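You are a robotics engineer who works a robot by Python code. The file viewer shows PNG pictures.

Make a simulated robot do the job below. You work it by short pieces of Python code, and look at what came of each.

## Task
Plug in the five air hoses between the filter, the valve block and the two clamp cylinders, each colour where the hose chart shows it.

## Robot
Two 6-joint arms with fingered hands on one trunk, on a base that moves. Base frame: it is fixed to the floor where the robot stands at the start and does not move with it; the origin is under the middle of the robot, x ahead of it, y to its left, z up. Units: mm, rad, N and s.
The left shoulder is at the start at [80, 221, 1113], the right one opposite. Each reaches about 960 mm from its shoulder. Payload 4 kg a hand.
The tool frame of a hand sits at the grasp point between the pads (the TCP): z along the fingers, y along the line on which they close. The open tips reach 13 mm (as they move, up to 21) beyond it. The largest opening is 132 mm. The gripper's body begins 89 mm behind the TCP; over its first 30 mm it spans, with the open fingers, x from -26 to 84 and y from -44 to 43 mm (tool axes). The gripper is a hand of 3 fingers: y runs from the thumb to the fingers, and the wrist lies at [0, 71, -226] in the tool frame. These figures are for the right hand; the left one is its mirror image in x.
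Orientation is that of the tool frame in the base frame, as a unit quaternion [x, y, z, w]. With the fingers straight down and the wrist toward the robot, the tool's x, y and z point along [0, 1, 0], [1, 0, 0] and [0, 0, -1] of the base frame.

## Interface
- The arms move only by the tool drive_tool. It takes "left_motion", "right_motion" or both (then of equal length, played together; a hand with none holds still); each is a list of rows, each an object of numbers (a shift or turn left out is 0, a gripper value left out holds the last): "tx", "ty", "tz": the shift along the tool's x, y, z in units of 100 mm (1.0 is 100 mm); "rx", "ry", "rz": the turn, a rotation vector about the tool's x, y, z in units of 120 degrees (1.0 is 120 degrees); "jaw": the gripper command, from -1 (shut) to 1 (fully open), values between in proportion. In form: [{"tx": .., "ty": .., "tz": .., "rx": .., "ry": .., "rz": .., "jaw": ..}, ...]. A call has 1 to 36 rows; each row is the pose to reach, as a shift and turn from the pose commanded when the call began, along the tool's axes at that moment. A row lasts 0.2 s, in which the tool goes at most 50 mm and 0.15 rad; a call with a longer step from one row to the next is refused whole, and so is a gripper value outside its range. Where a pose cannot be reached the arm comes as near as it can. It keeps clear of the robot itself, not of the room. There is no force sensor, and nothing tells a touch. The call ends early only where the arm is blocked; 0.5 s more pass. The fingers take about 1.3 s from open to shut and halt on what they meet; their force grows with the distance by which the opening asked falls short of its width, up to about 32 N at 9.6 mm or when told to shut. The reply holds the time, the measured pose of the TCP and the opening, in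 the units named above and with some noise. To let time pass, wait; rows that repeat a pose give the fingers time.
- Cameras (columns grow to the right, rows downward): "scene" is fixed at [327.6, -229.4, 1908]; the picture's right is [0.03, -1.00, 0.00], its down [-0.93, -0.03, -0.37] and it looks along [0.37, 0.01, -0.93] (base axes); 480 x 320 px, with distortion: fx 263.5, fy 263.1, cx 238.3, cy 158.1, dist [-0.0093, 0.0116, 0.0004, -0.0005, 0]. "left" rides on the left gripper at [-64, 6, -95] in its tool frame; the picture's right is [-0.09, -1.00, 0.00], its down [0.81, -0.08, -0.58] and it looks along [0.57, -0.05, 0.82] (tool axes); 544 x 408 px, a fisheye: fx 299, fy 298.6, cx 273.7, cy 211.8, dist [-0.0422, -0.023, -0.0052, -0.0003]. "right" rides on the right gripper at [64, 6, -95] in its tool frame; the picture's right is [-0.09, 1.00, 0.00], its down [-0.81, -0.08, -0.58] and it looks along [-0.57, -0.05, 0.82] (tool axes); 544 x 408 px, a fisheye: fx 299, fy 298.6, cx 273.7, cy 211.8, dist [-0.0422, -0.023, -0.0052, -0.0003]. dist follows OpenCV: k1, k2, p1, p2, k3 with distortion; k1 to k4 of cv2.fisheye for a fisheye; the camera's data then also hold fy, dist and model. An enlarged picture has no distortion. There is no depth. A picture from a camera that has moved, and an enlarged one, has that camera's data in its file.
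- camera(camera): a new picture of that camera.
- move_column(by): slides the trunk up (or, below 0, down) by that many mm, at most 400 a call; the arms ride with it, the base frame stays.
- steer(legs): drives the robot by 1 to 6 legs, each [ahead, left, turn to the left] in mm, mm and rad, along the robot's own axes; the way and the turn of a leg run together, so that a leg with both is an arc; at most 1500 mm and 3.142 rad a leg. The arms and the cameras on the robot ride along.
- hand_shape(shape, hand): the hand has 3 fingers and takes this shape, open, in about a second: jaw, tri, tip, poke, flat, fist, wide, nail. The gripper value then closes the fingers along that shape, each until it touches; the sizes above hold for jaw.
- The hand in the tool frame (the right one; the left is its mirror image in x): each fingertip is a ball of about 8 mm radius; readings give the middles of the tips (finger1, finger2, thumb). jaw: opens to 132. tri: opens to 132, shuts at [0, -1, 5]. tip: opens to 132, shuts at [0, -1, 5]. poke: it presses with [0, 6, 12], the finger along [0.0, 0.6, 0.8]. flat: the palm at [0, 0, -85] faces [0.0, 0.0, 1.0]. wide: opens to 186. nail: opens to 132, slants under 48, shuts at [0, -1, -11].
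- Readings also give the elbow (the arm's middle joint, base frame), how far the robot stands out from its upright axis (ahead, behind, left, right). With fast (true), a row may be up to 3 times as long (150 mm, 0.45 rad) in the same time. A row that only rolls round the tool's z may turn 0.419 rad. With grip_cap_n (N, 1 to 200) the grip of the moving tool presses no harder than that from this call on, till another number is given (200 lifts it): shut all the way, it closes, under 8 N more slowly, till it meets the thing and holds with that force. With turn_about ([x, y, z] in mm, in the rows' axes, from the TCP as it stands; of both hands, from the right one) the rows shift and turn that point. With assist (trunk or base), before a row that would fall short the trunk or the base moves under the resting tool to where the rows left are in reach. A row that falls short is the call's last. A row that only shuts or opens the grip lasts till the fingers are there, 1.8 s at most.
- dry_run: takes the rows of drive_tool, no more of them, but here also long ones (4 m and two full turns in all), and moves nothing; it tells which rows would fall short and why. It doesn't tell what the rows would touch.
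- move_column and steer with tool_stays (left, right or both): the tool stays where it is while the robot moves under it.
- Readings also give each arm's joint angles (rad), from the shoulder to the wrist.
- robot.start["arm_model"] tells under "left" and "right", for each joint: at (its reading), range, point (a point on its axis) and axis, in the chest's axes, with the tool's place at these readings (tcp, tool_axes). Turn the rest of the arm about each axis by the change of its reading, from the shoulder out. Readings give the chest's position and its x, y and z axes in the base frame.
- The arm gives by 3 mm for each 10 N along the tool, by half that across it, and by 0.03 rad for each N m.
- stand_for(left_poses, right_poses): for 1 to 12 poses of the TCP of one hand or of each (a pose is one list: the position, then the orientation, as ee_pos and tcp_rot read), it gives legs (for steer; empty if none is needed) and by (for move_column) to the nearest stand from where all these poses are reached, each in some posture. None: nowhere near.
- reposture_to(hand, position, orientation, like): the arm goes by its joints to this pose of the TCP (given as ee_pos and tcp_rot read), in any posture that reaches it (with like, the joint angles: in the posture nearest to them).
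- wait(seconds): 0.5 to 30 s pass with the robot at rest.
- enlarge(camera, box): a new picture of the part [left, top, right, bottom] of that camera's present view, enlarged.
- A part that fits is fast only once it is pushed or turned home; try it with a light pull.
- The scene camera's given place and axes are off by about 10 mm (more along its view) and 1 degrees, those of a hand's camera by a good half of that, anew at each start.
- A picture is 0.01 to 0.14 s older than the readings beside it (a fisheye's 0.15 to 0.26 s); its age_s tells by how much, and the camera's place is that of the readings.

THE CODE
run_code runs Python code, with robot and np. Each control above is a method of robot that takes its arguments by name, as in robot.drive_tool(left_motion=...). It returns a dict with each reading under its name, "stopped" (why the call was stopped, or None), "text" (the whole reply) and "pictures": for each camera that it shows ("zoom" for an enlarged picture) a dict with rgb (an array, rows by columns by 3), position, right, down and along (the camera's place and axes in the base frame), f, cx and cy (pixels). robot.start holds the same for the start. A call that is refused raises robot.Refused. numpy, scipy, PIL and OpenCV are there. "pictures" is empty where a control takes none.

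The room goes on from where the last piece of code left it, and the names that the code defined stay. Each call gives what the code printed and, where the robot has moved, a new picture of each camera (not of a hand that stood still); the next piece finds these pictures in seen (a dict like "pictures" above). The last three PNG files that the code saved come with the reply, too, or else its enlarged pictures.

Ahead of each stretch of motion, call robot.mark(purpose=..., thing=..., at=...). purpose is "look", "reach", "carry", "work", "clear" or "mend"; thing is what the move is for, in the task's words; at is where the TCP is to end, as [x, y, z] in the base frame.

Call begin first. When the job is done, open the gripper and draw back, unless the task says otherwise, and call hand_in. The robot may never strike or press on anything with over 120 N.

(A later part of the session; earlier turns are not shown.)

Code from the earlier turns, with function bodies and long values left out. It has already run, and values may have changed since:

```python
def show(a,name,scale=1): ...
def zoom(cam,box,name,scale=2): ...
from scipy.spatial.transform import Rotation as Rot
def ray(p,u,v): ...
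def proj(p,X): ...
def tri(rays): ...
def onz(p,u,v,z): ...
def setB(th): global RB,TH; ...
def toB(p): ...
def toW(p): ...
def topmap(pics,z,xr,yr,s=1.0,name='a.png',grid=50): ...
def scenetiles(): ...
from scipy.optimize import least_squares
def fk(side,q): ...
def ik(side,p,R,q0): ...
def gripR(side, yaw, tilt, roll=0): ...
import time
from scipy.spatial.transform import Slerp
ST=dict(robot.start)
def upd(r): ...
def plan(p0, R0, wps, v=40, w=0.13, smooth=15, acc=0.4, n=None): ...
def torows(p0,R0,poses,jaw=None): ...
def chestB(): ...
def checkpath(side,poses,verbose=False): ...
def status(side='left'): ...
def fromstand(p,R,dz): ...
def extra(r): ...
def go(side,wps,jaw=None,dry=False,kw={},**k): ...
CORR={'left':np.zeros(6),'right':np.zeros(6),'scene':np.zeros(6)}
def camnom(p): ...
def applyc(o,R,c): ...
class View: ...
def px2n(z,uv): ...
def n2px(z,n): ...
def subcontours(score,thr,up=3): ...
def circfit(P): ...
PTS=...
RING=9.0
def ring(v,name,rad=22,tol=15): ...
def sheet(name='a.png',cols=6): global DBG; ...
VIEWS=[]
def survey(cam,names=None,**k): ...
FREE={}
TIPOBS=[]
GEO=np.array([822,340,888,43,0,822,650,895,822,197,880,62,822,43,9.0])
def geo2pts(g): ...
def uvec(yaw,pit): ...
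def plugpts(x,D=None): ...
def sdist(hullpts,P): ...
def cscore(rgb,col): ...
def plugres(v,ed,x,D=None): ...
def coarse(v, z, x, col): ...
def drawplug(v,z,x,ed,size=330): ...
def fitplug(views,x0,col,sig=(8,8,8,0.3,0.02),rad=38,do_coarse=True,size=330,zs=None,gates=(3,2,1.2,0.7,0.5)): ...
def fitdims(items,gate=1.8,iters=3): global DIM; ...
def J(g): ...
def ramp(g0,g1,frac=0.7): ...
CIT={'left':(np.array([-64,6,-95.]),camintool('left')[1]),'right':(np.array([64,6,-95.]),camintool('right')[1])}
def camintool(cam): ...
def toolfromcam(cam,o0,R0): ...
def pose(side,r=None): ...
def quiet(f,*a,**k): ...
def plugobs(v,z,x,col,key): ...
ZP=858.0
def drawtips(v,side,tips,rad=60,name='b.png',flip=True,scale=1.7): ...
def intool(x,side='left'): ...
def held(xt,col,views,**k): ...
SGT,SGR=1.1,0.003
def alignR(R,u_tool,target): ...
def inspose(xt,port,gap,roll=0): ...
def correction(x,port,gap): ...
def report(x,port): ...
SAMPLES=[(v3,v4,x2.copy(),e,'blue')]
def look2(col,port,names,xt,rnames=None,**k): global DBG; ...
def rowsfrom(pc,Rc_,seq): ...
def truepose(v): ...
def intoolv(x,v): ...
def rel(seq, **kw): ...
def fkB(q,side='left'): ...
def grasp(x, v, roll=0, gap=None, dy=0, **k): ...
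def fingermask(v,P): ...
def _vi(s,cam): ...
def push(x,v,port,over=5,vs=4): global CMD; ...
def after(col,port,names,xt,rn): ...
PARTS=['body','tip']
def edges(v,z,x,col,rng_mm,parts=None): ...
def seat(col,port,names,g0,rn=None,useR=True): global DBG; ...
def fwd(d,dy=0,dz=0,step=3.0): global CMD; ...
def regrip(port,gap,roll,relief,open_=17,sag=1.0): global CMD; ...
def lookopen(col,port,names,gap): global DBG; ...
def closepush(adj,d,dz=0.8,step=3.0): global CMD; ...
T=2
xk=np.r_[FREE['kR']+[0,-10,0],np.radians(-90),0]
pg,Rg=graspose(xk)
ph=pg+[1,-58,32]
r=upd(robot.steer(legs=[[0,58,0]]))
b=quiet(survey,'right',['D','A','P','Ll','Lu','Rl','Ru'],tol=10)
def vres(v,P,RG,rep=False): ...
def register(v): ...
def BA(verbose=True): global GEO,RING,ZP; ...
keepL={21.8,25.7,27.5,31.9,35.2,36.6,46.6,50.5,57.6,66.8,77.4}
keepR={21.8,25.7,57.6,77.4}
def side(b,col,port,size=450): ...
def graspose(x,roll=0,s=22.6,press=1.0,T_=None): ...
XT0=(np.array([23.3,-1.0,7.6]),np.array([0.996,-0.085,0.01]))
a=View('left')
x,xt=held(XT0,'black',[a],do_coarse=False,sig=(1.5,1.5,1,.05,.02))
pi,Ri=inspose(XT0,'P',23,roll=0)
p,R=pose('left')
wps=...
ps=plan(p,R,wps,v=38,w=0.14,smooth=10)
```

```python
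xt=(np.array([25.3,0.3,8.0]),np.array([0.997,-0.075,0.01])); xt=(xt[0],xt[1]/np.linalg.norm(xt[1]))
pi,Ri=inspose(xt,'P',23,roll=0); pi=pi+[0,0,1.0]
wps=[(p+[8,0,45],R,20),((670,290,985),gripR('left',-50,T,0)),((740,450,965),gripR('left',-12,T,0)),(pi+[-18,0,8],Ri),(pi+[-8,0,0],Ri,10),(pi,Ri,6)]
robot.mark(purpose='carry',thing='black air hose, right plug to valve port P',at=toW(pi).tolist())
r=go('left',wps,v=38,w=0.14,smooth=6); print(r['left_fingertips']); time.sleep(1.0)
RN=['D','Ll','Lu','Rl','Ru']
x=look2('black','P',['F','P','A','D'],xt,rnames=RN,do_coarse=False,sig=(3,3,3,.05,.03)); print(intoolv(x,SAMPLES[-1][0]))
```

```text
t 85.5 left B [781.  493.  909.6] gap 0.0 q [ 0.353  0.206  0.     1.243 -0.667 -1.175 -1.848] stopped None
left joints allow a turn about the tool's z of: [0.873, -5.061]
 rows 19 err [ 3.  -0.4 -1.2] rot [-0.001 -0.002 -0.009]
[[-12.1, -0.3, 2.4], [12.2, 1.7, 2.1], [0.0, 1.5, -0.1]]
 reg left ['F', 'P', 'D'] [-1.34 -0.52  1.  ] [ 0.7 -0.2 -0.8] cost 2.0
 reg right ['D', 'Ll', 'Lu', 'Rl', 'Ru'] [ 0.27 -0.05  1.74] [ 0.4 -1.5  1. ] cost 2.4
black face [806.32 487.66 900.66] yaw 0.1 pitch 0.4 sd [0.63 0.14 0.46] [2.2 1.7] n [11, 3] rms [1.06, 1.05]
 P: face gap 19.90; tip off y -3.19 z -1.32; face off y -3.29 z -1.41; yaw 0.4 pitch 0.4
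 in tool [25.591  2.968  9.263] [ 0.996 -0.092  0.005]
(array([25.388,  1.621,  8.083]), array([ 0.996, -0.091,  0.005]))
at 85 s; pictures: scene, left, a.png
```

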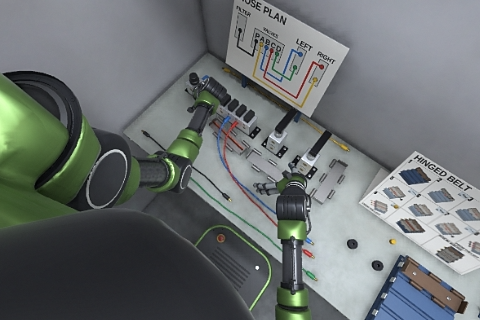

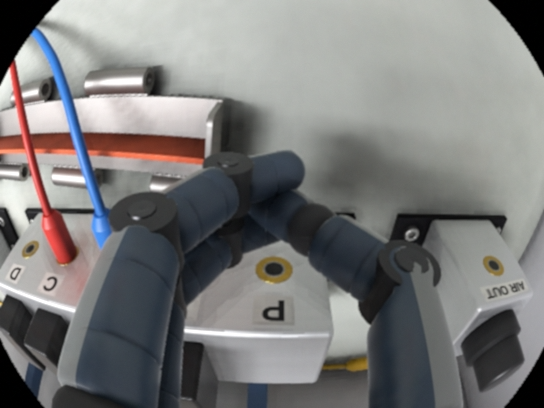

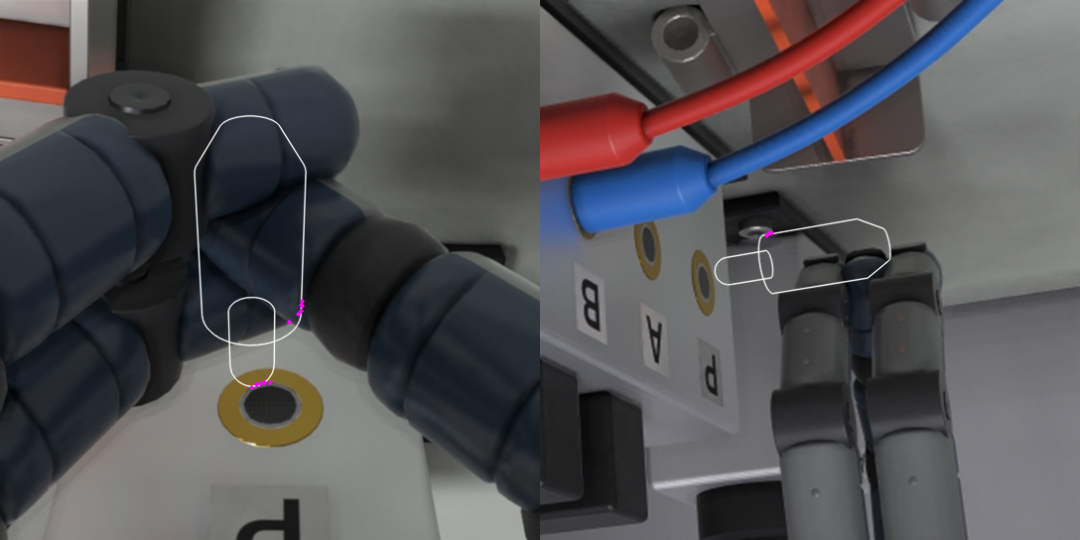

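```python
SAMPLES.pop()
vs3=View('scene'); b=SAMPLES[-1][1]; b=quiet(survey,'right',RN,tol=10); register(b); DBG=[]
z=vs3.zoom([555,200,859],70); show(z['rgb'],'b.png',1.5)
x,e=fitplug([vs3,b],xk,'black',size=450,sig=(10,10,1,.2,.02),rad=50); sheet('a.png',cols=2)
```

```text
reg right ['D', 'Ll', 'Lu', 'Rl', 'Ru'] [ 0.26 -0.05  1.75] [ 0.4 -1.5  1. ] cost 2.3
black face [552.04 187.93 858.75] yaw -93.6 pitch 0.2 sd [0.08 0.16 0.16] [0.2 0.4] n [152, 101] rms [0.33, 0.44]
at 85 s; pictures: b.png, a.png
```

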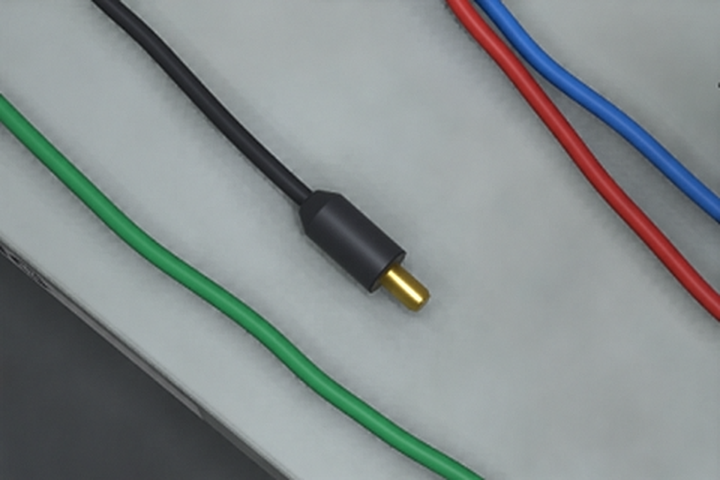

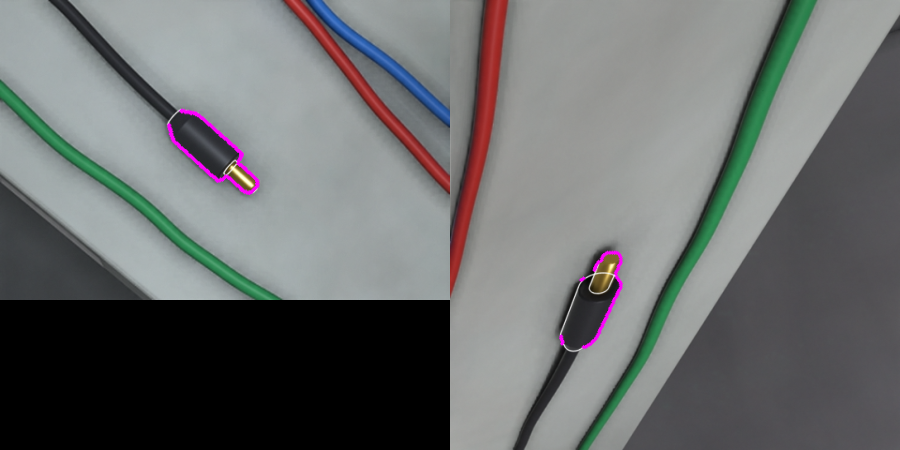

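```python
xk=x.copy(); xk[2]=ZP; xk[4]=0
pg,Rg=graspose(xk,s=17.5); ph=pg+[0,0,30]; p,R=pose('left')
wps=[(p+[-30,0,35],R,25),((660,330,960),gripR('left',-45,T,0)),(ph+[6,6,16],gripR('left',-88,T,0)),(ph,Rg,15)]
robot.mark(purpose='mend',thing='black air hose, right plug (slipped out)',at=toW(pg).tolist())
r=go('left',wps,v=42,w=0.14,smooth=8,jaw=J(26)); time.sleep(0.8)
def hoverlook(x0,col,names,rn=None,useR=True,sig=(3,3,0.5,.1,.02)):
    global DBG
    a=quiet(survey,'left',names,tol=10); register(a); vv=[a]
    if useR: b=quiet(survey,'right',rn or RN,tol=10); quiet(register,b); vv.append(b)
    DBG=[]; x,e=fitplug(vv,x0,col,size=450,sig=sig); sheet('a.png',cols=2); print(' in tool',*intoolv(x,a)); return x,a
x,a=hoverlook(xk,'black',['Rl','Ru'])
```

```text
t 89.4 left B [553.2 204.2 896.9] gap 26.6 q [-0.33  -0.607  0.     1.923 -0.227 -0.644 -2.742] stopped None
left joints allow a turn about the tool's z of: [0.0, -2.094]
 rows 16 err [ 0.4 -1.4  1.4] rot [-0.001  0.004  0.006]
 reg left ['Rl', 'Ru'] [-0.43 -0.17  0.22] [ 0.4 -1.2  0.1] cost 1.0
black face [552.33 186.85 859.73] yaw -93.2 pitch 0.4 sd [0.03 0.08 0.08] [0.2 0.3] n [122, 90] rms [1.25, 0.55]
 in tool [16.076 -0.934 37.469] [ 1.    -0.001  0.029]
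at 89 s; pictures: scene, left, a.png
```

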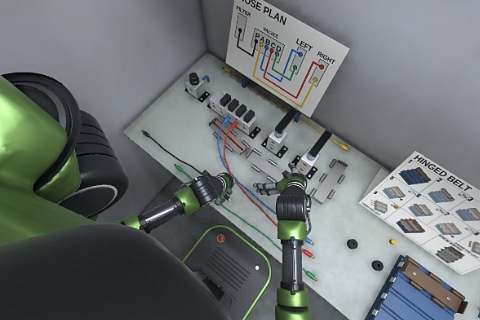

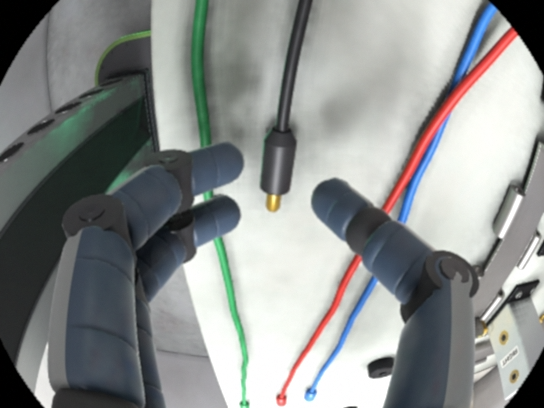

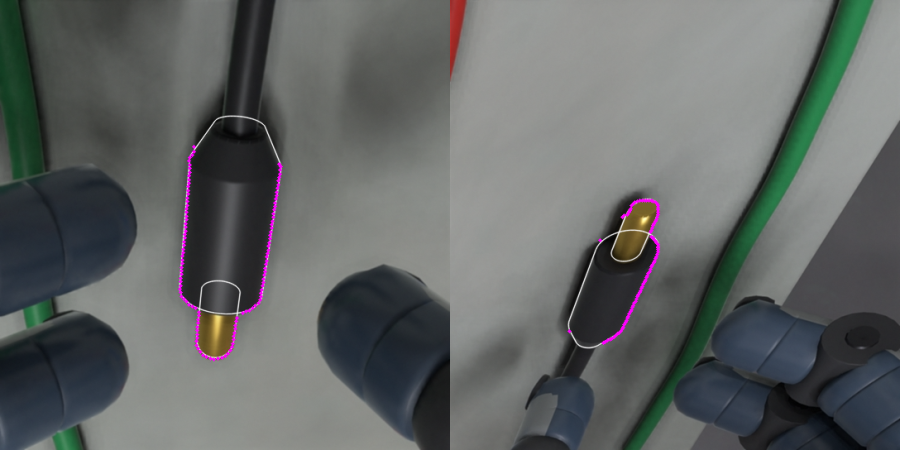

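```python
x[4]=0
grasp(x,a,gap=24,dy=-0.5,s=18,press=1.8)
p,R=pose('left')
robot.mark(purpose='carry',thing='black air hose, right plug to valve port P',at=toW(pi).tolist())
r=go('left',[(p+[2,0,28],R)],v=10); print(r['left_fingertips'])
XT0=(np.array([19.0,-0.5,7.6]),np.array([0.999,-0.03,0.02]))
a=View('left'); DBG=[]
x,xt=held(XT0,'black',[a],do_coarse=False,sig=(1.5,1.5,1,.05,.02)); sheet('a.png',cols=1)
```

```text
t 93.1 left B [554.7 205.7 865.4] gap 12.9 q [-0.321 -0.572  0.     1.808 -0.25  -0.56  -2.719] stopped None
left joints allow a turn about the tool's z of: [0.0, -2.618]
[[-11.9, 10.8, 3.7], [11.6, 12.2, 5.4], [0.2, -13.4, 1.5]] 7
t 94.8 left B [555.1 204.7 892.7] gap 13.0 q [-0.323 -0.599  0.     1.908 -0.227 -0.63  -2.745] stopped None
left joints allow a turn about the tool's z of: [0.0, -2.269]
 rows 5 err [-1.6 -1.  -0.7] rot [-0.001 -0.     0.   ]
[[-11.9, 10.8, 3.7], [11.6, 12.2, 5.4], [0.2, -11.6, 2.4]]
black face [555.15 184.64 885.11] yaw -90.2 pitch 1.1 sd [0.05 0.3  0.34] [0.2 0.6] n [66] rms [0.33]
 in tool [19.74 -1.21  8.24] [ 0.998 -0.053  0.016]
at 95 s; pictures: scene, left, a.png
```

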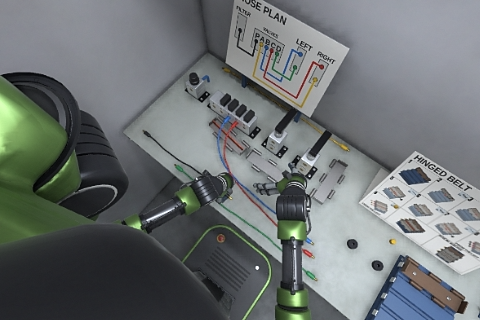

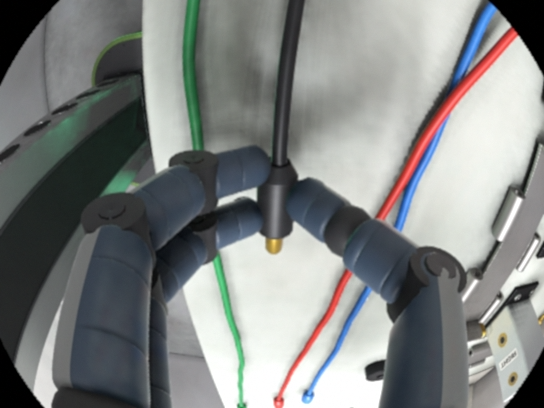

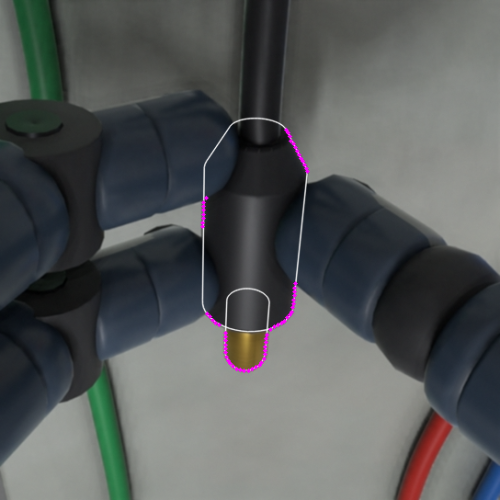

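```python
DIM=np.array([7.8,25.8,6.4,4.3,3.8,14.8])
x,xt=held(xt,'black',[a],do_coarse=False,sig=(1.5,1.5,1.5,.05,.02))
pi,Ri=inspose(xt,'P',24,roll=0); pi=pi+[0,0,1.0]; p,R=pose('left')
wps=[(p+[10,2,25],R,25),((670,290,985),gripR('left',-50,T,0)),((740,450,965),gripR('left',-12,T,0)),(pi+[-18,0,8],Ri),(pi+[-8,0,0],Ri,10),(pi,Ri,6)]
r=go('left',wps,v=38,w=0.14,smooth=6); print(r['left_fingertips']); time.sleep(1.0)
x=look2('black','P',['F','P','A','D'],xt,rnames=RN,do_coarse=False,sig=(3,3,3,.05,.03)); print(intoolv(x,SAMPLES[-1][0]))
```

```text
black face [555.12 185.28 885.83] yaw -90.2 pitch 1.0 sd [0.05 0.31 0.35] [0.2 0.6] n [65] rms [0.34]
 in tool [19.13 -1.14  7.5 ] [ 0.998 -0.054  0.016]
t 99.0 left B [784.9 490.3 912.3] gap 0.2 q [ 0.347  0.218  0.     1.23  -0.675 -1.19  -1.815] stopped None
left joints allow a turn about the tool's z of: [0.873, -5.061]
 rows 18 err [ 2.1 -0.8  2.2] rot [ 0.    -0.004 -0.005]
[[-11.8, -2.3, 1.7], [12.2, -2.7, 2.2], [-0.1, 1.7, -0.8]]
 reg left ['F', 'P', 'D'] [ 0.99 -0.58  1.28] [ 0.7  3.8 -1.2] cost 3.4
 reg right ['D', 'Ll', 'Lu', 'Rl', 'Ru'] [0.32 0.57 0.83] [ 0.5 -0.6 -0.8] cost 1.3
black face [803.56 494.56 906.08] yaw -0.3 pitch 0.6 sd [1.96 0.83 2.53] [1.5 1.7] n [6, 0] rms [1.1, None]
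 P: face gap 22.70; tip off y 3.59 z 4.13; face off y 3.59 z 4.00; yaw 0.0 pitch 0.6
 in tool [17.982 -5.635  6.621] [ 0.998 -0.059  0.01 ]
(array([17.95 , -4.126,  5.186]), array([ 0.998, -0.056,  0.01 ]))
at 105 s; pictures: scene, left, a.png
```

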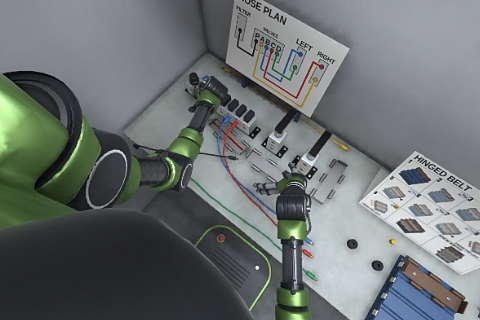

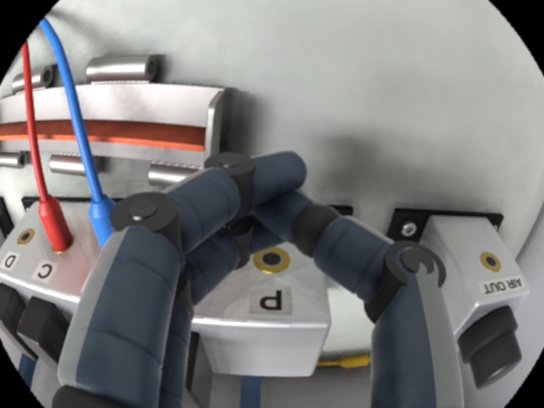

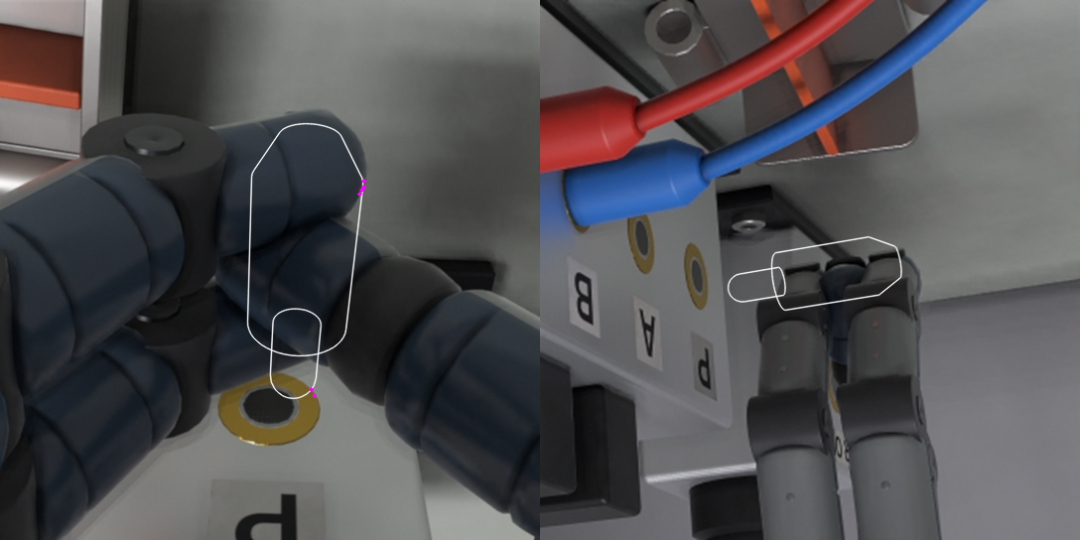

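```python
SAMPLES.pop()
def topview(name='a.png',xr=(450,1000),yr=(-300,780),z=None,s=1.3):
    v=View('scene'); o,R=v.pose(); T_=[]
    for p in scenetiles():
        q=dict(p); Rw=RB@R; q.update(position=RB@o,right=Rw[:,0],down=Rw[:,1],along=Rw[:,2]); T_.append(q)
    topmap(T_,z or ZP,xr,yr,s,name); return v
vs3=topview()
b=quiet(survey,'right',RN,tol=10); register(b); DBG=[]
z=b.zoom([690,330,865],110); show(z['rgb'][::-1,::-1],'b.png',1.6)
```

```text
reg right ['D', 'Ll', 'Lu', 'Rl', 'Ru'] [0.32 0.57 0.84] [ 0.4 -0.7 -0.8] cost 1.3
at 107 s; pictures: a.png, b.png
```

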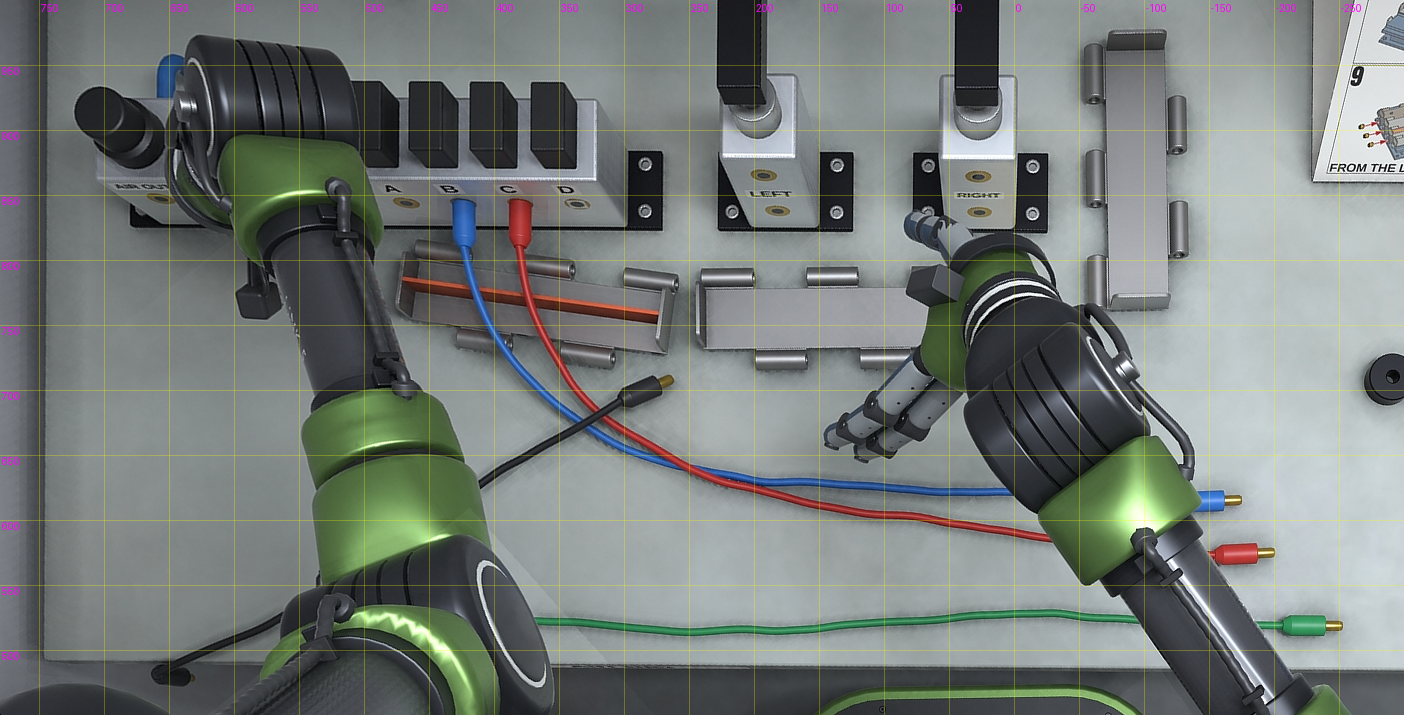

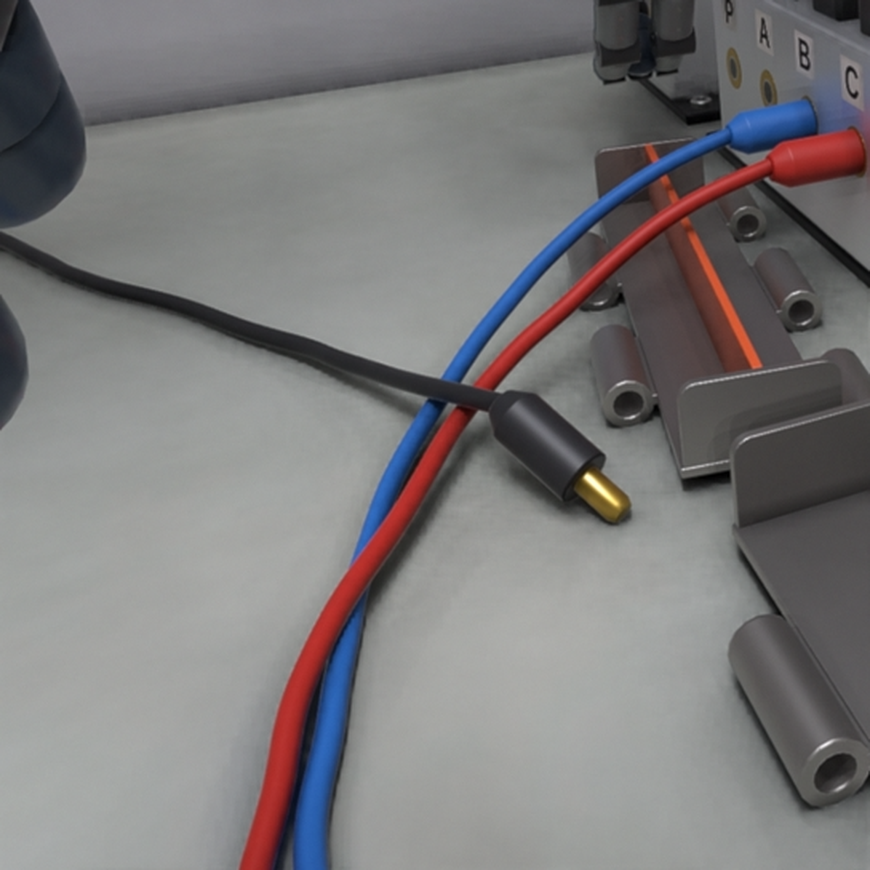

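```python
vs3=View('scene'); z=vs3.zoom([500,610,859],110); show(z['rgb'],'a.png',2)
b=View('right'); z=b.zoom([500,620,859],90)
if z: show(z['rgb'][::-1,::-1],'b.png',1.4)
```

```text
at 107 s; pictures: a.png, b.png
```

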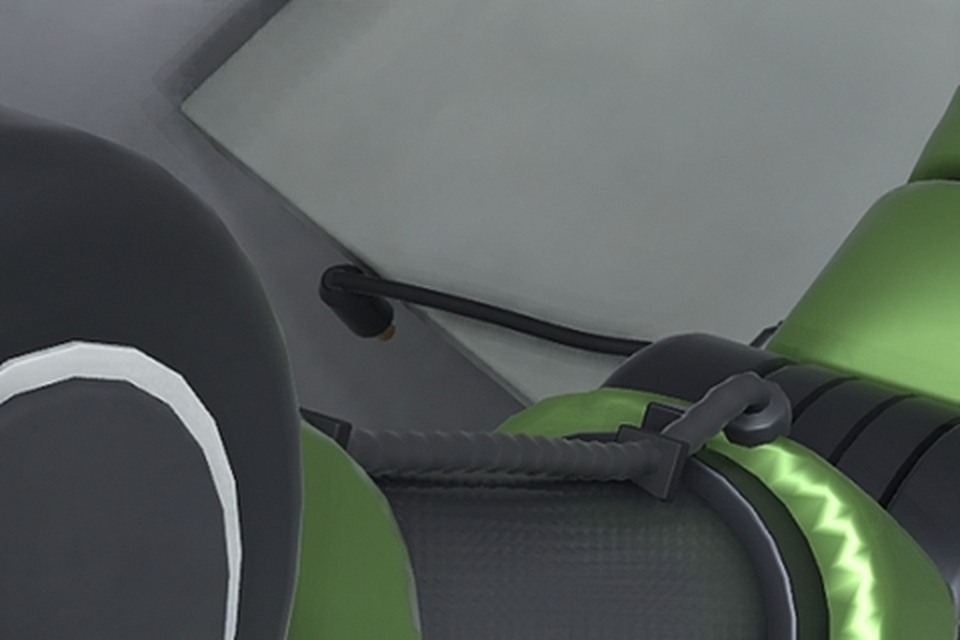

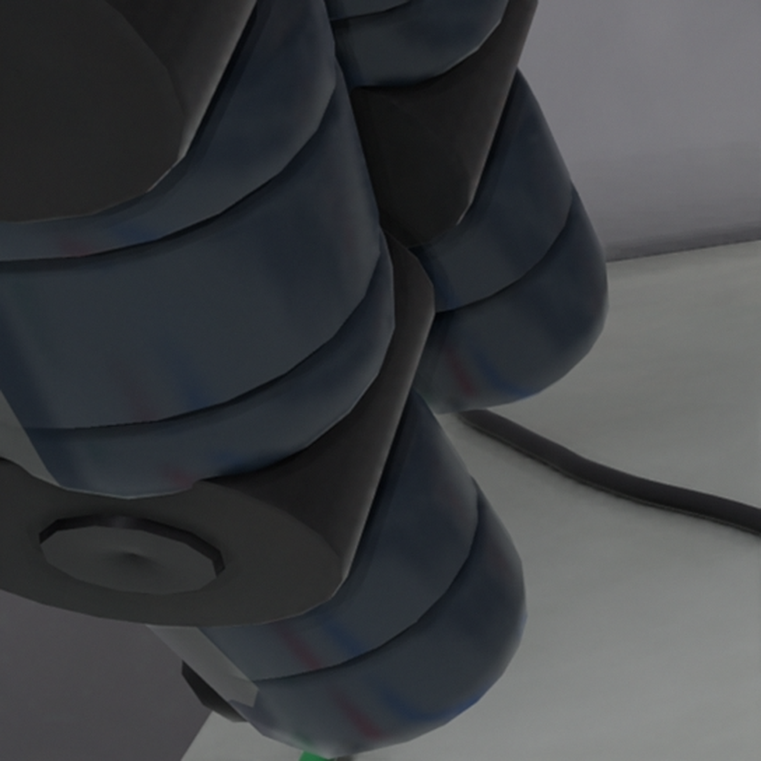

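```python
b=quiet(survey,'right',RN,tol=10); register(b); DBG=[]
x,e=fitplug([vs3,b],[703,274,860,np.radians(-62),np.radians(-18)],'black',size=540,sig=(10,10,5,.3,.3),rad=45); sheet('a.png',cols=2)
xk=x.copy()
def hosepts(v,X,rad,col):
    z=v.zoom(X,rad); S=cscore(z['rgb'],col)>0.6; from scipy.ndimage import distance_transform_edt,maximum_filter
    D=distance_transform_edt(S); m=(D>1.5)&((D>=maximum_filter(D,(1,5)))|(D>=maximum_filter(D,(5,1))))&(D>0.75*maximum_filter(D,15)); yy,xx=np.nonzero(m); return px2n(z,np.c_[xx,yy])
def hose3d(v1,v2,X,rad,col,zr=(852,905),step=12):
    n1=hosepts(v1,X,rad,col); n2=hosepts(v2,X,rad,col); out=[]
    from scipy.spatial import cKDTree
    tr=cKDTree(n2); o,d=v1.ray(n1); zs=np.arange(*zr,0.5)
    for di in d:
        P=o+np.outer((zs-o[2])/di[2],di); dist,_=tr.query(v2.nrm(P)); j=dist.argmin()
        if dist[j]<0.002 and all(np.linalg.norm(P[j]-q)>step for q in out): out.append(P[j])
    return np.array(out)
H=hose3d(vs3,b,[680,310,865],60,'red'); print(H[np.argsort(H[:,0])].round(1))
```

```text
reg right ['D', 'Ll', 'Lu', 'Rl', 'Ru'] [0.32 0.57 0.84] [ 0.4 -0.7 -0.8] cost 1.3
black face [703.25 274.53 861.24] yaw -56.0 pitch -27.0 sd [0.11 0.28 0.26] [0.7 0.9] n [133, 129] rms [0.25, 0.46]
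[[645.6 260.  861. ]
 [651.8 270.4 861.5]
 [658.  280.9 862. ]
 [663.7 291.5 862.5]
 [669.7 301.9 864. ]
 [675.9 312.4 865. ]
 [692.4 330.1 869.5]
 [701.6 336.9 873. ]
 [712.2 342.1 876.5]
 [722.3 347.9 880. ]
 [732.5 353.2 884. ]]
at 107 s; pictures: a.png
```

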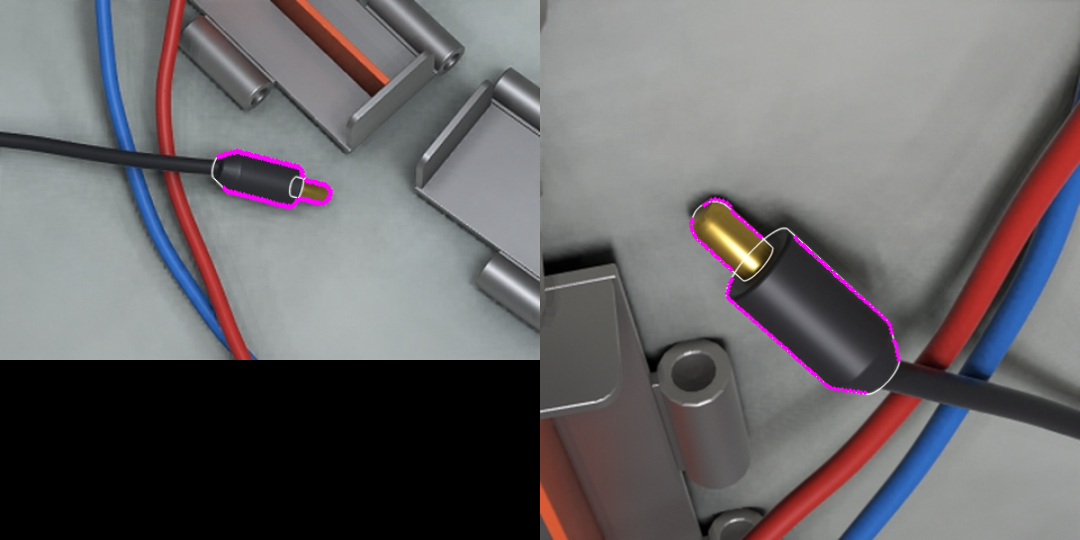

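```python
def freegrasp(x,FT_=(21.0,-0.3,3.8),roll=0,UT_=(1,-0.02,0)):
    u=uvec(x[3],x[4]); R=gripR('left',np.degrees(x[3]),0,roll); R=Rot.from_rotvec(np.cross(uvec(x[3],0),[0,0,1])*x[4]).as_matrix()@R
    R=alignR(R,np.array(UT_)/np.linalg.norm(UT_),u); return x[:3]-R@np.array(FT_),R
pg,Rg=freegrasp(xk,roll=0); ph=pg-Rg[:,2]*28; p,R=pose('left'); print(pg,Rg)
wps=[(p+[-25,-5,38],R,25),((725,370,950),Slerp([0,1],Rot.from_matrix([R,Rg]))(0.55).as_matrix()),(ph+[0,10,22],Rg),(ph,Rg,12)]
ps=plan(p,R,wps,v=40,w=0.14,smooth=8); print(len(ps),checkpath('left',ps)); 
print(robot.dry_run(left_motion=torows(p,R,plan(p,R,wps+[(pg,Rg)],v=40,w=0.14,smooth=8)))['text'])
```

```text
[693.867 288.674 874.172] [[ 0.481 -0.839 -0.254]
 [-0.75  -0.544  0.377]
 [-0.455  0.009 -0.891]]
14 (np.float64(0.6746886711379914), array([-0.306, -0.009,  0.   ,  1.394, -0.83 , -1.294, -2.254]))
every row is in reach
left fingertips at the last pose, as now bent (base frame): [[729.0, -183.0, 877.0], [727.0, -204.0, 866.0], [725.0, -195.0, 874.0]]
at 107 s; pictures: scene
```

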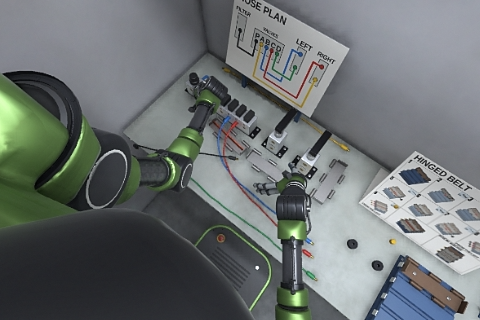

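```python
robot.mark(purpose='mend',thing='black air hose, right plug (slipped out)',at=toW(pg).tolist())
r=go('left',wps,v=40,w=0.14,smooth=8,jaw=J(24)); time.sleep(0.8)
x,a=hoverlook(xk,'black',['Ll','Lu','Rl','Ru','D'],sig=(3,3,3,.1,.1))
```

```text
t 109.9 left B [701.7 279.3 897.7] gap 23.4 q [-0.307 -0.01   0.     1.396 -0.833 -1.3   -2.251] stopped None
left joints allow a turn about the tool's z of: [0.524, -1.222]
 rows 14 err [ 0.7  1.2 -1.4] rot [0.002 0.002 0.003]
 reg left ['D'] [ 0.83 -1.49 -1.52] [ 0.7  1.9 -1.4] cost 2.4
black face [703.38 274.42 860.87] yaw -56.1 pitch -26.2 sd [0.06 0.07 0.13] [0.1 0.4] n [105, 62] rms [0.88, 0.47]
 in tool [23.617  1.823 30.762] [ 1.    -0.014 -0.018]
at 110 s; pictures: scene, left, a.png
```

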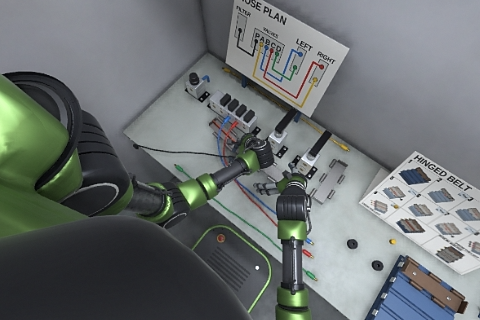

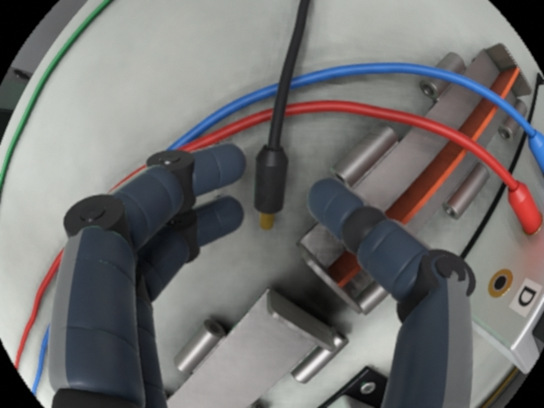

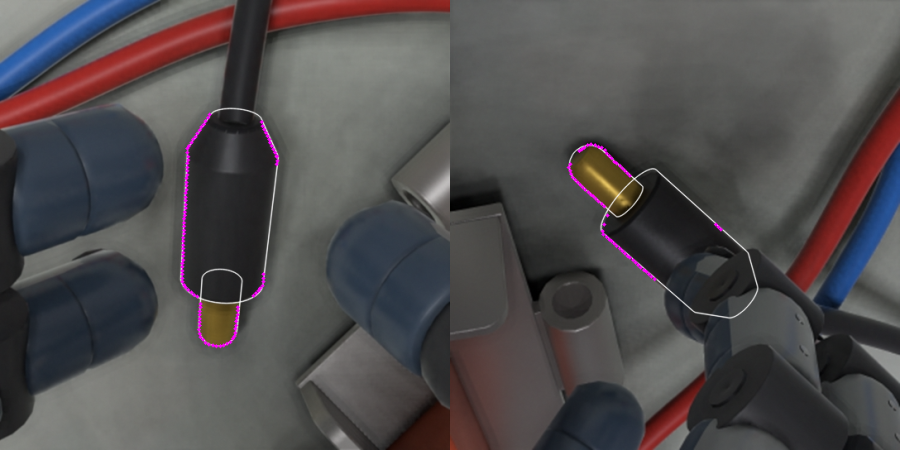

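```python
def gotrue(v,wps,jaw=None,close=False,kw={},**k):
    pt,Rt=truepose(v); poses=plan(pt,Rt,wps,**k); rows=torows(pt,Rt,poses,jaw)
    if close: rows.append(dict(rows[-1],jaw=-1.0))
    r=upd(robot.drive_tool(left_motion=rows,**kw)); status(); extra(r); print(r['left_fingertips'],len(rows)); return r
xk=x.copy(); pg,Rg=freegrasp(xk,(20.5,-0.3,3.5))
gotrue(a,[(pg-Rg[:,2]*10,Rg),(pg,Rg,5)],v=12,w=0.05,smooth=3); time.sleep(0.6)
a=quiet(survey,'left',['D','Ll'],tol=10); register(a); DBG=[]
x,e=fitplug([a],xk,'black',size=500,sig=(1,1,1,.05,.05),do_coarse=False); print(' in tool',*intoolv(x,a)); sheet('a.png',cols=1)
b=quiet(survey,'right',RN,tol=10); register(b); DBG=[]; z=b.zoom(pg,35); show(z['rgb'][::-1,::-1],'b.png',1.2)
```

```text
Traceback (most recent call last):
  File "code71", line 7, in <module>
    gotrue(a,[(pg-Rg[:,2]*10,Rg),(pg,Rg,5)],v=12,w=0.05,smooth=3); time.sleep(0.6)
    ~~~~~~^^^^^^^^^^^^^^^^^^^^^^^^^^^^^^^^^^^^^^^^^^^^^^^^^^^^^^^
TypeError: gotrue() got multiple values for argument 'v'
at 110 s; pictures: none, as the robot has not moved
```

```python
def gotrue(view,wps,jaw=None,close=False,kw={},**k):
    pt,Rt=truepose(view); poses=plan(pt,Rt,wps,**k); rows=torows(pt,Rt,poses,jaw)
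    if close: rows.append(dict(rows[-1],jaw=-1.0))
    r=upd(robot.drive_tool(left_motion=rows,**kw)); status(); extra(r); print(r['left_fingertips'],len(rows)); return r
gotrue(a,[(pg-Rg[:,2]*10,Rg),(pg,Rg,5)],v=12,w=0.05,smooth=3); time.sleep(0.6)
a=quiet(survey,'left',['D','Ll'],tol=10); register(a); DBG=[]
x,e=fitplug([a],xk,'black',size=500,sig=(1,1,1,.05,.05),do_coarse=False); print(' in tool',*intoolv(x,a)); sheet('a.png',cols=1)
b=quiet(survey,'right',RN,tol=10); register(b); DBG=[]; z=b.zoom(pg,35); show(z['rgb'][::-1,::-1],'b.png',1.2)
```

```text
t 111.5 left B [694.2 286.9 870.5] gap 23.4 q [-0.286 -0.021  0.     1.332 -0.84  -1.218 -2.203] stopped None
left joints allow a turn about the tool's z of: [0.524, -1.571]
[[-11.1, 19.7, 5.0], [12.7, 20.0, 5.3], [-0.1, -20.8, 4.8]] 6
 reg left ['D'] [-0.95  0.1  -1.58] [-0.6  0.6  0.4] cost 1.7
black face [703.36 274.25 859.6 ] yaw -56.2 pitch -24.1 sd [0.11 0.15 0.67] [0.2 0.8] n [79] rms [0.62]
 in tool [19.443 -1.899  4.356] [ 0.999 -0.02  -0.034]
 reg right ['D', 'Ll', 'Lu', 'Rl', 'Ru'] [0.33 0.58 0.77] [ 0.5 -0.7 -0.8] cost 1.3
at 111 s; pictures: scene, left, a.png, b.png
```

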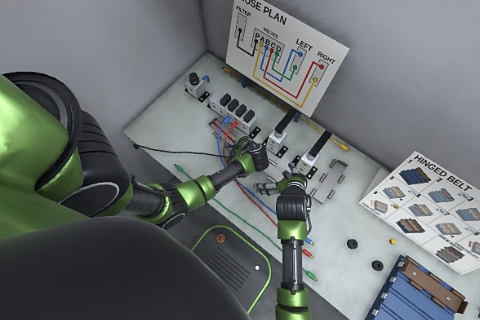

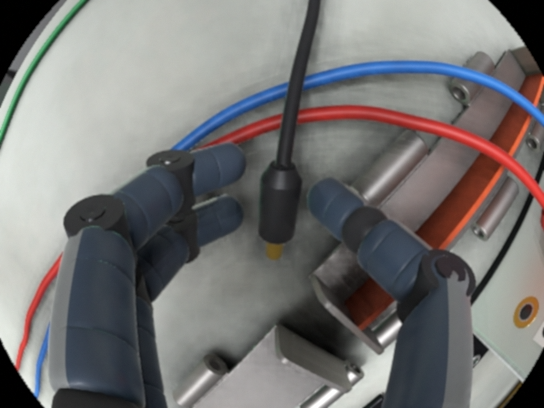

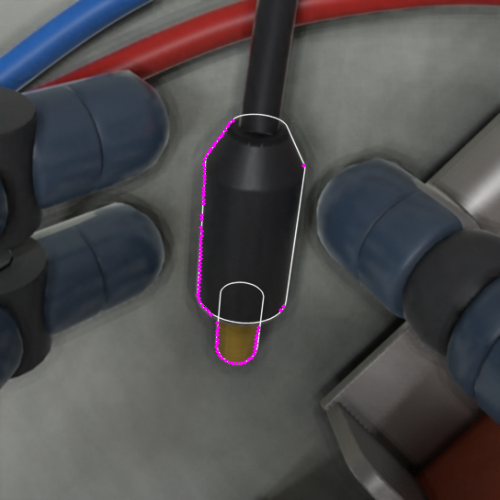

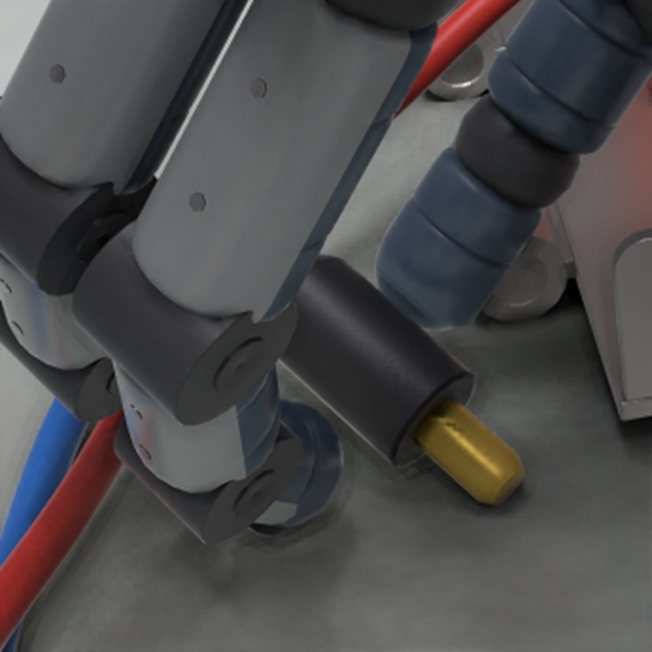

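```python
r=upd(robot.drive_tool(left_motion=[dict(ty=-0.008),dict(ty=-0.008,jaw=-1)],grip_cap_n=14)); status(); extra(r); print(r['left_fingertips'])
p,R=pose('left')
robot.mark(purpose='carry',thing='black air hose, right plug to valve port P',at=toW(pi).tolist())
R1=gripR('left',-45,-8,0)
r=go('left',[(p+[0,3,22],R,10),(p+[8,18,55],R1)],v=18,w=0.1,smooth=5); print(r['left_fingertips'])
XT0=(np.array([20.5,-0.8,4.0]),np.array([0.999,-0.05,-0.01]))
a=View('left'); DBG=[]
x,xt=held(XT0,'black',[a],do_coarse=False,sig=(1.5,1.5,1.5,.05,.03)); sheet('a.png',cols=1)
```

```text
t 112.8 left B [694.8 285.2 870.8] gap 11.3 q [-0.284 -0.019  0.     1.332 -0.84  -1.216 -2.204] stopped None
left joints allow a turn about the tool's z of: [0.524, -1.571]
[[-12.3, 14.1, 5.3], [11.7, 14.0, 4.2], [-0.4, -12.9, 2.7]]
t 115.1 left B [704.5 306.  927. ] gap 10.8 q [-0.098 -0.143  0.     1.686 -0.642 -1.206 -2.196] stopped None
left joints allow a turn about the tool's z of: [0.524, -1.222]
 rows 9 err [1.7 3.  1.3] rot [-0.     0.002 -0.002]
[[-12.3, 14.1, 5.3], [11.7, 14.0, 4.2], [-0.7, -12.5, 4.3]]
black face [717.66 292.89 922.32] yaw -39.9 pitch -7.0 sd [0.2  0.16 0.37] [0.2 0.7] n [69] rms [0.38]
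 in tool [19.3  -0.05  2.01] [ 0.996 -0.09  -0.019]
at 115 s; pictures: scene, left, a.png
```

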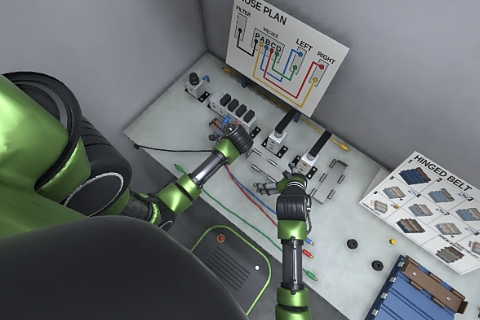

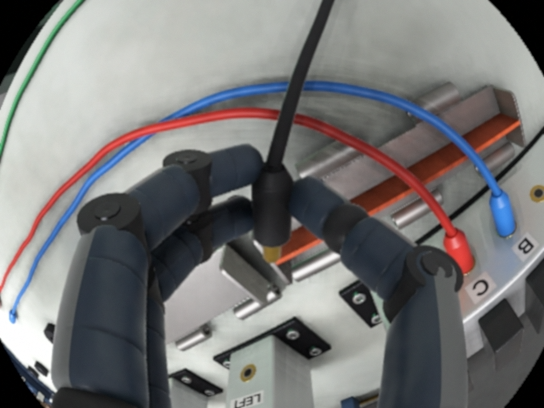

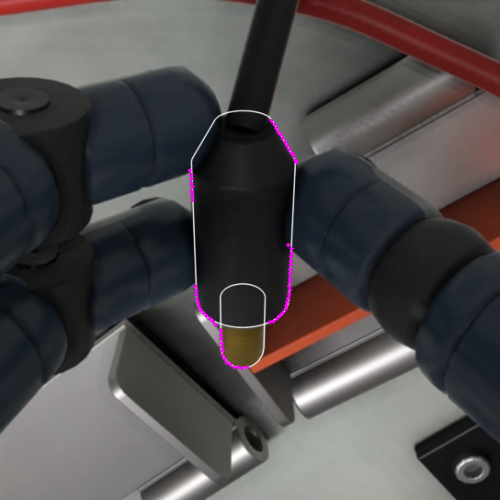

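```python
p,R=pose('left')
up=[((690,310,1040),gripR('left',-35,10,0)),((640,320,1220),gripR('left',-25,35,0)),((610,295,1345),gripR('left',-10,52,0),20)]
ps=plan(p,R,up,v=36,w=0.12,smooth=20); print(len(ps),checkpath('left',ps))
pF,RF=inspose(xt,'F',24,roll=0); print(pF)
dn=[((612,350,1300),gripR('left',15,50,0)),((625,460,1225),gripR('left',35,40,0)),((665,565,1120),gripR('left',35,25,0)),((735,625,990),gripR('left',15,10,0)),(pF+[-14,0,8],RF,14),(pF,RF,6)]
q=checkpath('left',ps)[1]; ST_q=ST['left_joint angles']; ST['left_joint angles']=q
ps2=plan(*ps[-1],dn,v=32,w=0.12,smooth=15); print(len(ps2),checkpath('left',ps2)); ST['left_joint angles']=ST_q
```

```text
18 (np.float64(-0.6152620380732342), array([-0.869, -0.798,  0.   ,  2.566, -1.51 , -1.643, -0.558]))
[783.884 628.693 909.532]
29 (np.float64(-0.6018995171041279), array([ 0.591,  0.475,  0.   ,  0.833, -0.665, -0.941, -1.983]))
at 115 s; pictures: none, as the robot has not moved
```

```python
c,Rc=chestB(); res=[]
for yaw in (-70,-40,-10,20,50):
  for T_ in (-10,15,40):
    for ro in (-40,-20,0,20):
        q,e,mg=ik('left',Rc.T@(np.array([615,300,1340])-c),Rc.T@gripR('left',yaw,T_,ro),[-0.3,-0.3,0,2.2,-0.8,-1.5,-1.5]); res.append((mg if e<1e-3 else -e,yaw,T_,ro,q))
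for r_ in sorted(res,key=lambda t:-t[0])[:6]: print(r_)
for X in (650,690,730):
  res=[]
  for yaw in (-70,-40,-10,20):
    for T_ in (0,20,40):
      for ro in (-20,0,20):
        q,e,mg=ik('left',Rc.T@(np.array([X,330,1340])-c),Rc.T@gripR('left',yaw,T_,ro),[-0.3,-0.3,0,2.2,-0.8,-1.5,-1.5]); res.append((mg if e<1e-3 else -e,yaw,T_,ro,q))
  print(X,sorted(res,key=lambda t:-t[0])[:2])
```

```text
(np.float64(-0.1615248968578265), -40, -10, 20, array([-0.464,  0.162,  0.   ,  2.566, -1.385, -2.007, -2.975]))
(np.float64(-0.177004609634679), -70, 40, 0, array([ 0.804,  0.113,  0.   ,  2.566,  1.033, -2.007, -2.594]))
(np.float64(-0.1857838741091995), 20, 40, 20, array([-0.636, -0.06 ,  0.   ,  2.566, -1.819, -2.007, -1.87 ]))
(np.float64(-0.21304401685716848), -10, -10, 20, array([-0.437,  0.165,  0.   ,  2.519, -1.66 , -2.007, -2.8  ]))
(np.float64(-0.23732903745483916), -10, 15, 20, array([-0.506,  0.106,  0.   ,  2.566, -1.585, -2.007, -2.475]))
(np.float64(-0.24479253429759143), -70, 40, -20, array([ 0.76 ,  0.046,  0.   ,  2.566,  0.95 , -2.007, -2.474]))
650 [(np.float64(-0.0323287589712217), -70, 40, 0, array([ 0.771,  0.165,  0.   ,  2.566,  0.917, -1.986, -2.607])), (np.float64(-0.0860926752180809), -10, 0, 20, array([-0.293,  0.189,  0.   ,  2.548, -1.433, -2.007, -2.677]))]
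690 [(np.float64(0.05774758691947923), -70, 40, 0, array([ 0.67 ,  0.206,  0.   ,  2.508,  0.81 , -1.931, -2.604])), (np.float64(0.011845055547913041), 20, 40, 20, array([-0.386,  0.049,  0.   ,  2.554, -1.534, -1.946, -1.875]))]
730 [(np.float64(0.1279512144104069), -70, 40, 0, array([ 0.591,  0.263,  0.   ,  2.411,  0.737, -1.879, -2.608])), (np.float64(0.08790834238205947), 20, 40, 20, array([-0.339,  0.131,  0.   ,  2.445, -1.483, -1.919, -1.847]))]
at 115 s; pictures: none, as the robot has not moved
```

```python
for dx,dy in ((0,160),(0,220),(-50,200)):
  res=[]
  for yaw in (-90,-60,-30,0):
    for T_ in (15,40,60):
      for ro in (-20,0,20):
        q,e,mg=ik('left',Rc.T@(np.array([605-dx,215-dy,1335])-c),Rc.T@gripR('left',yaw,T_,ro),[-0.5,0.1,0,2.3,-0.3,-1.7,-2.0]); res.append((round(mg if e<1e-3 else -e,3),yaw,T_,ro,q))
  print(dx,dy); 
  for r_ in sorted(res,key=lambda t:-t[0])[:4]: print('  ',r_)
```

```text
0 160
   (np.float64(-0.032), -30, 40, 20, array([-1.322,  0.011,  0.   ,  2.566, -1.601, -1.983, -1.858]))
   (np.float64(-0.079), -30, 60, 20, array([-1.443, -0.272,  0.   ,  2.566, -1.633, -1.8  , -1.329]))
   (np.float64(-0.084), -90, 60, -20, array([-0.031, -0.045,  0.   ,  2.566,  0.791, -1.793, -2.103]))
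   (np.float64(-0.085), -60, 15, 20, array([-1.165,  0.173,  0.   ,  2.566, -1.311, -1.998, -2.473]))
0 220
   (np.float64(0.076), -30, 60, 20, array([-1.46 , -0.124,  0.   ,  2.489, -1.601, -1.801, -1.391]))
   (np.float64(0.01), -60, 15, 20, array([-1.237,  0.234,  0.   ,  2.478, -1.3  , -1.997, -2.388]))
   (np.float64(0.001), -30, 40, 20, array([-1.37 ,  0.128,  0.   ,  2.428, -1.606, -2.006, -1.822]))
   (np.float64(-0.047), -30, 60, 0, array([-1.386, -0.1  ,  0.   ,  2.566, -1.382, -1.91 , -1.214]))
-50 200
   (np.float64(0.099), -30, 40, 20, array([-1.193,  0.119,  0.   ,  2.44 , -1.461, -1.909, -1.829]))
   (np.float64(0.081), -60, 15, 20, array([-1.059,  0.24 ,  0.   ,  2.468, -1.147, -1.926, -2.411]))
   (np.float64(0.074), -90, 60, -20, array([-0.187,  0.051,  0.   ,  2.492,  0.621, -1.726, -2.033]))
   (np.float64(0.056), -30, 60, 20, array([-1.25 , -0.146,  0.   ,  2.51 , -1.452, -1.654, -1.396]))
at 115 s; pictures: none, as the robot has not moved
```

```python
p,R=pose('left')
def chain(p,R,wps,**k):
    ps=plan(p,R,wps,**k); m,q=checkpath('left',ps); print(len(ps),round(m,3),q); return ps,q
for T_,ro in ((25,0),(35,0),(25,10),(40,-10)):
    up=[((715,250,1020),gripR('left',-55,10,0)),((700,135,1175),gripR('left',-65,T_,ro),20)]
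    ps,q=chain(p,R,up,v=32,w=0.12,smooth=20)
    dn=[((785,230,1175),gripR('left',-35,T_,10)),((800,380,1165),gripR('left',10,T_,15)),((775,520,1095),gripR('left',40,25,10)),((755,612,985),gripR('left',25,10,0)),(pF+[-14,0,8],RF,14),(pF,RF,6)]
    q0=ST['left_joint angles']; ST['left_joint angles']=q; chain(*ps[-1],dn,v=36,w=0.13,smooth=15); ST['left_joint angles']=q0
```

```text
16 0.134 [-0.281 -0.209  0.     2.432 -0.168 -1.438 -2.328]
29 0.138 [ 0.591  0.475  0.     0.833 -0.665 -0.941 -1.983]
16 0.124 [-0.169 -0.301  0.     2.441  0.01  -1.25  -2.324]
29 0.127 [ 0.591  0.475  0.     0.833 -0.665 -0.941 -1.983]
16 0.104 [-0.378 -0.309  0.     2.461 -0.335 -1.248 -2.267]
29 0.112 [ 0.591  0.475  0.     0.833 -0.665 -0.941 -1.983]
16 0.174 [-0.05  -0.248  0.     2.392  0.206 -1.361 -2.317]
30 0.167 [ 0.591  0.475  0.     0.833 -0.665 -0.941 -1.983]
at 115 s; pictures: none, as the robot has not moved
```

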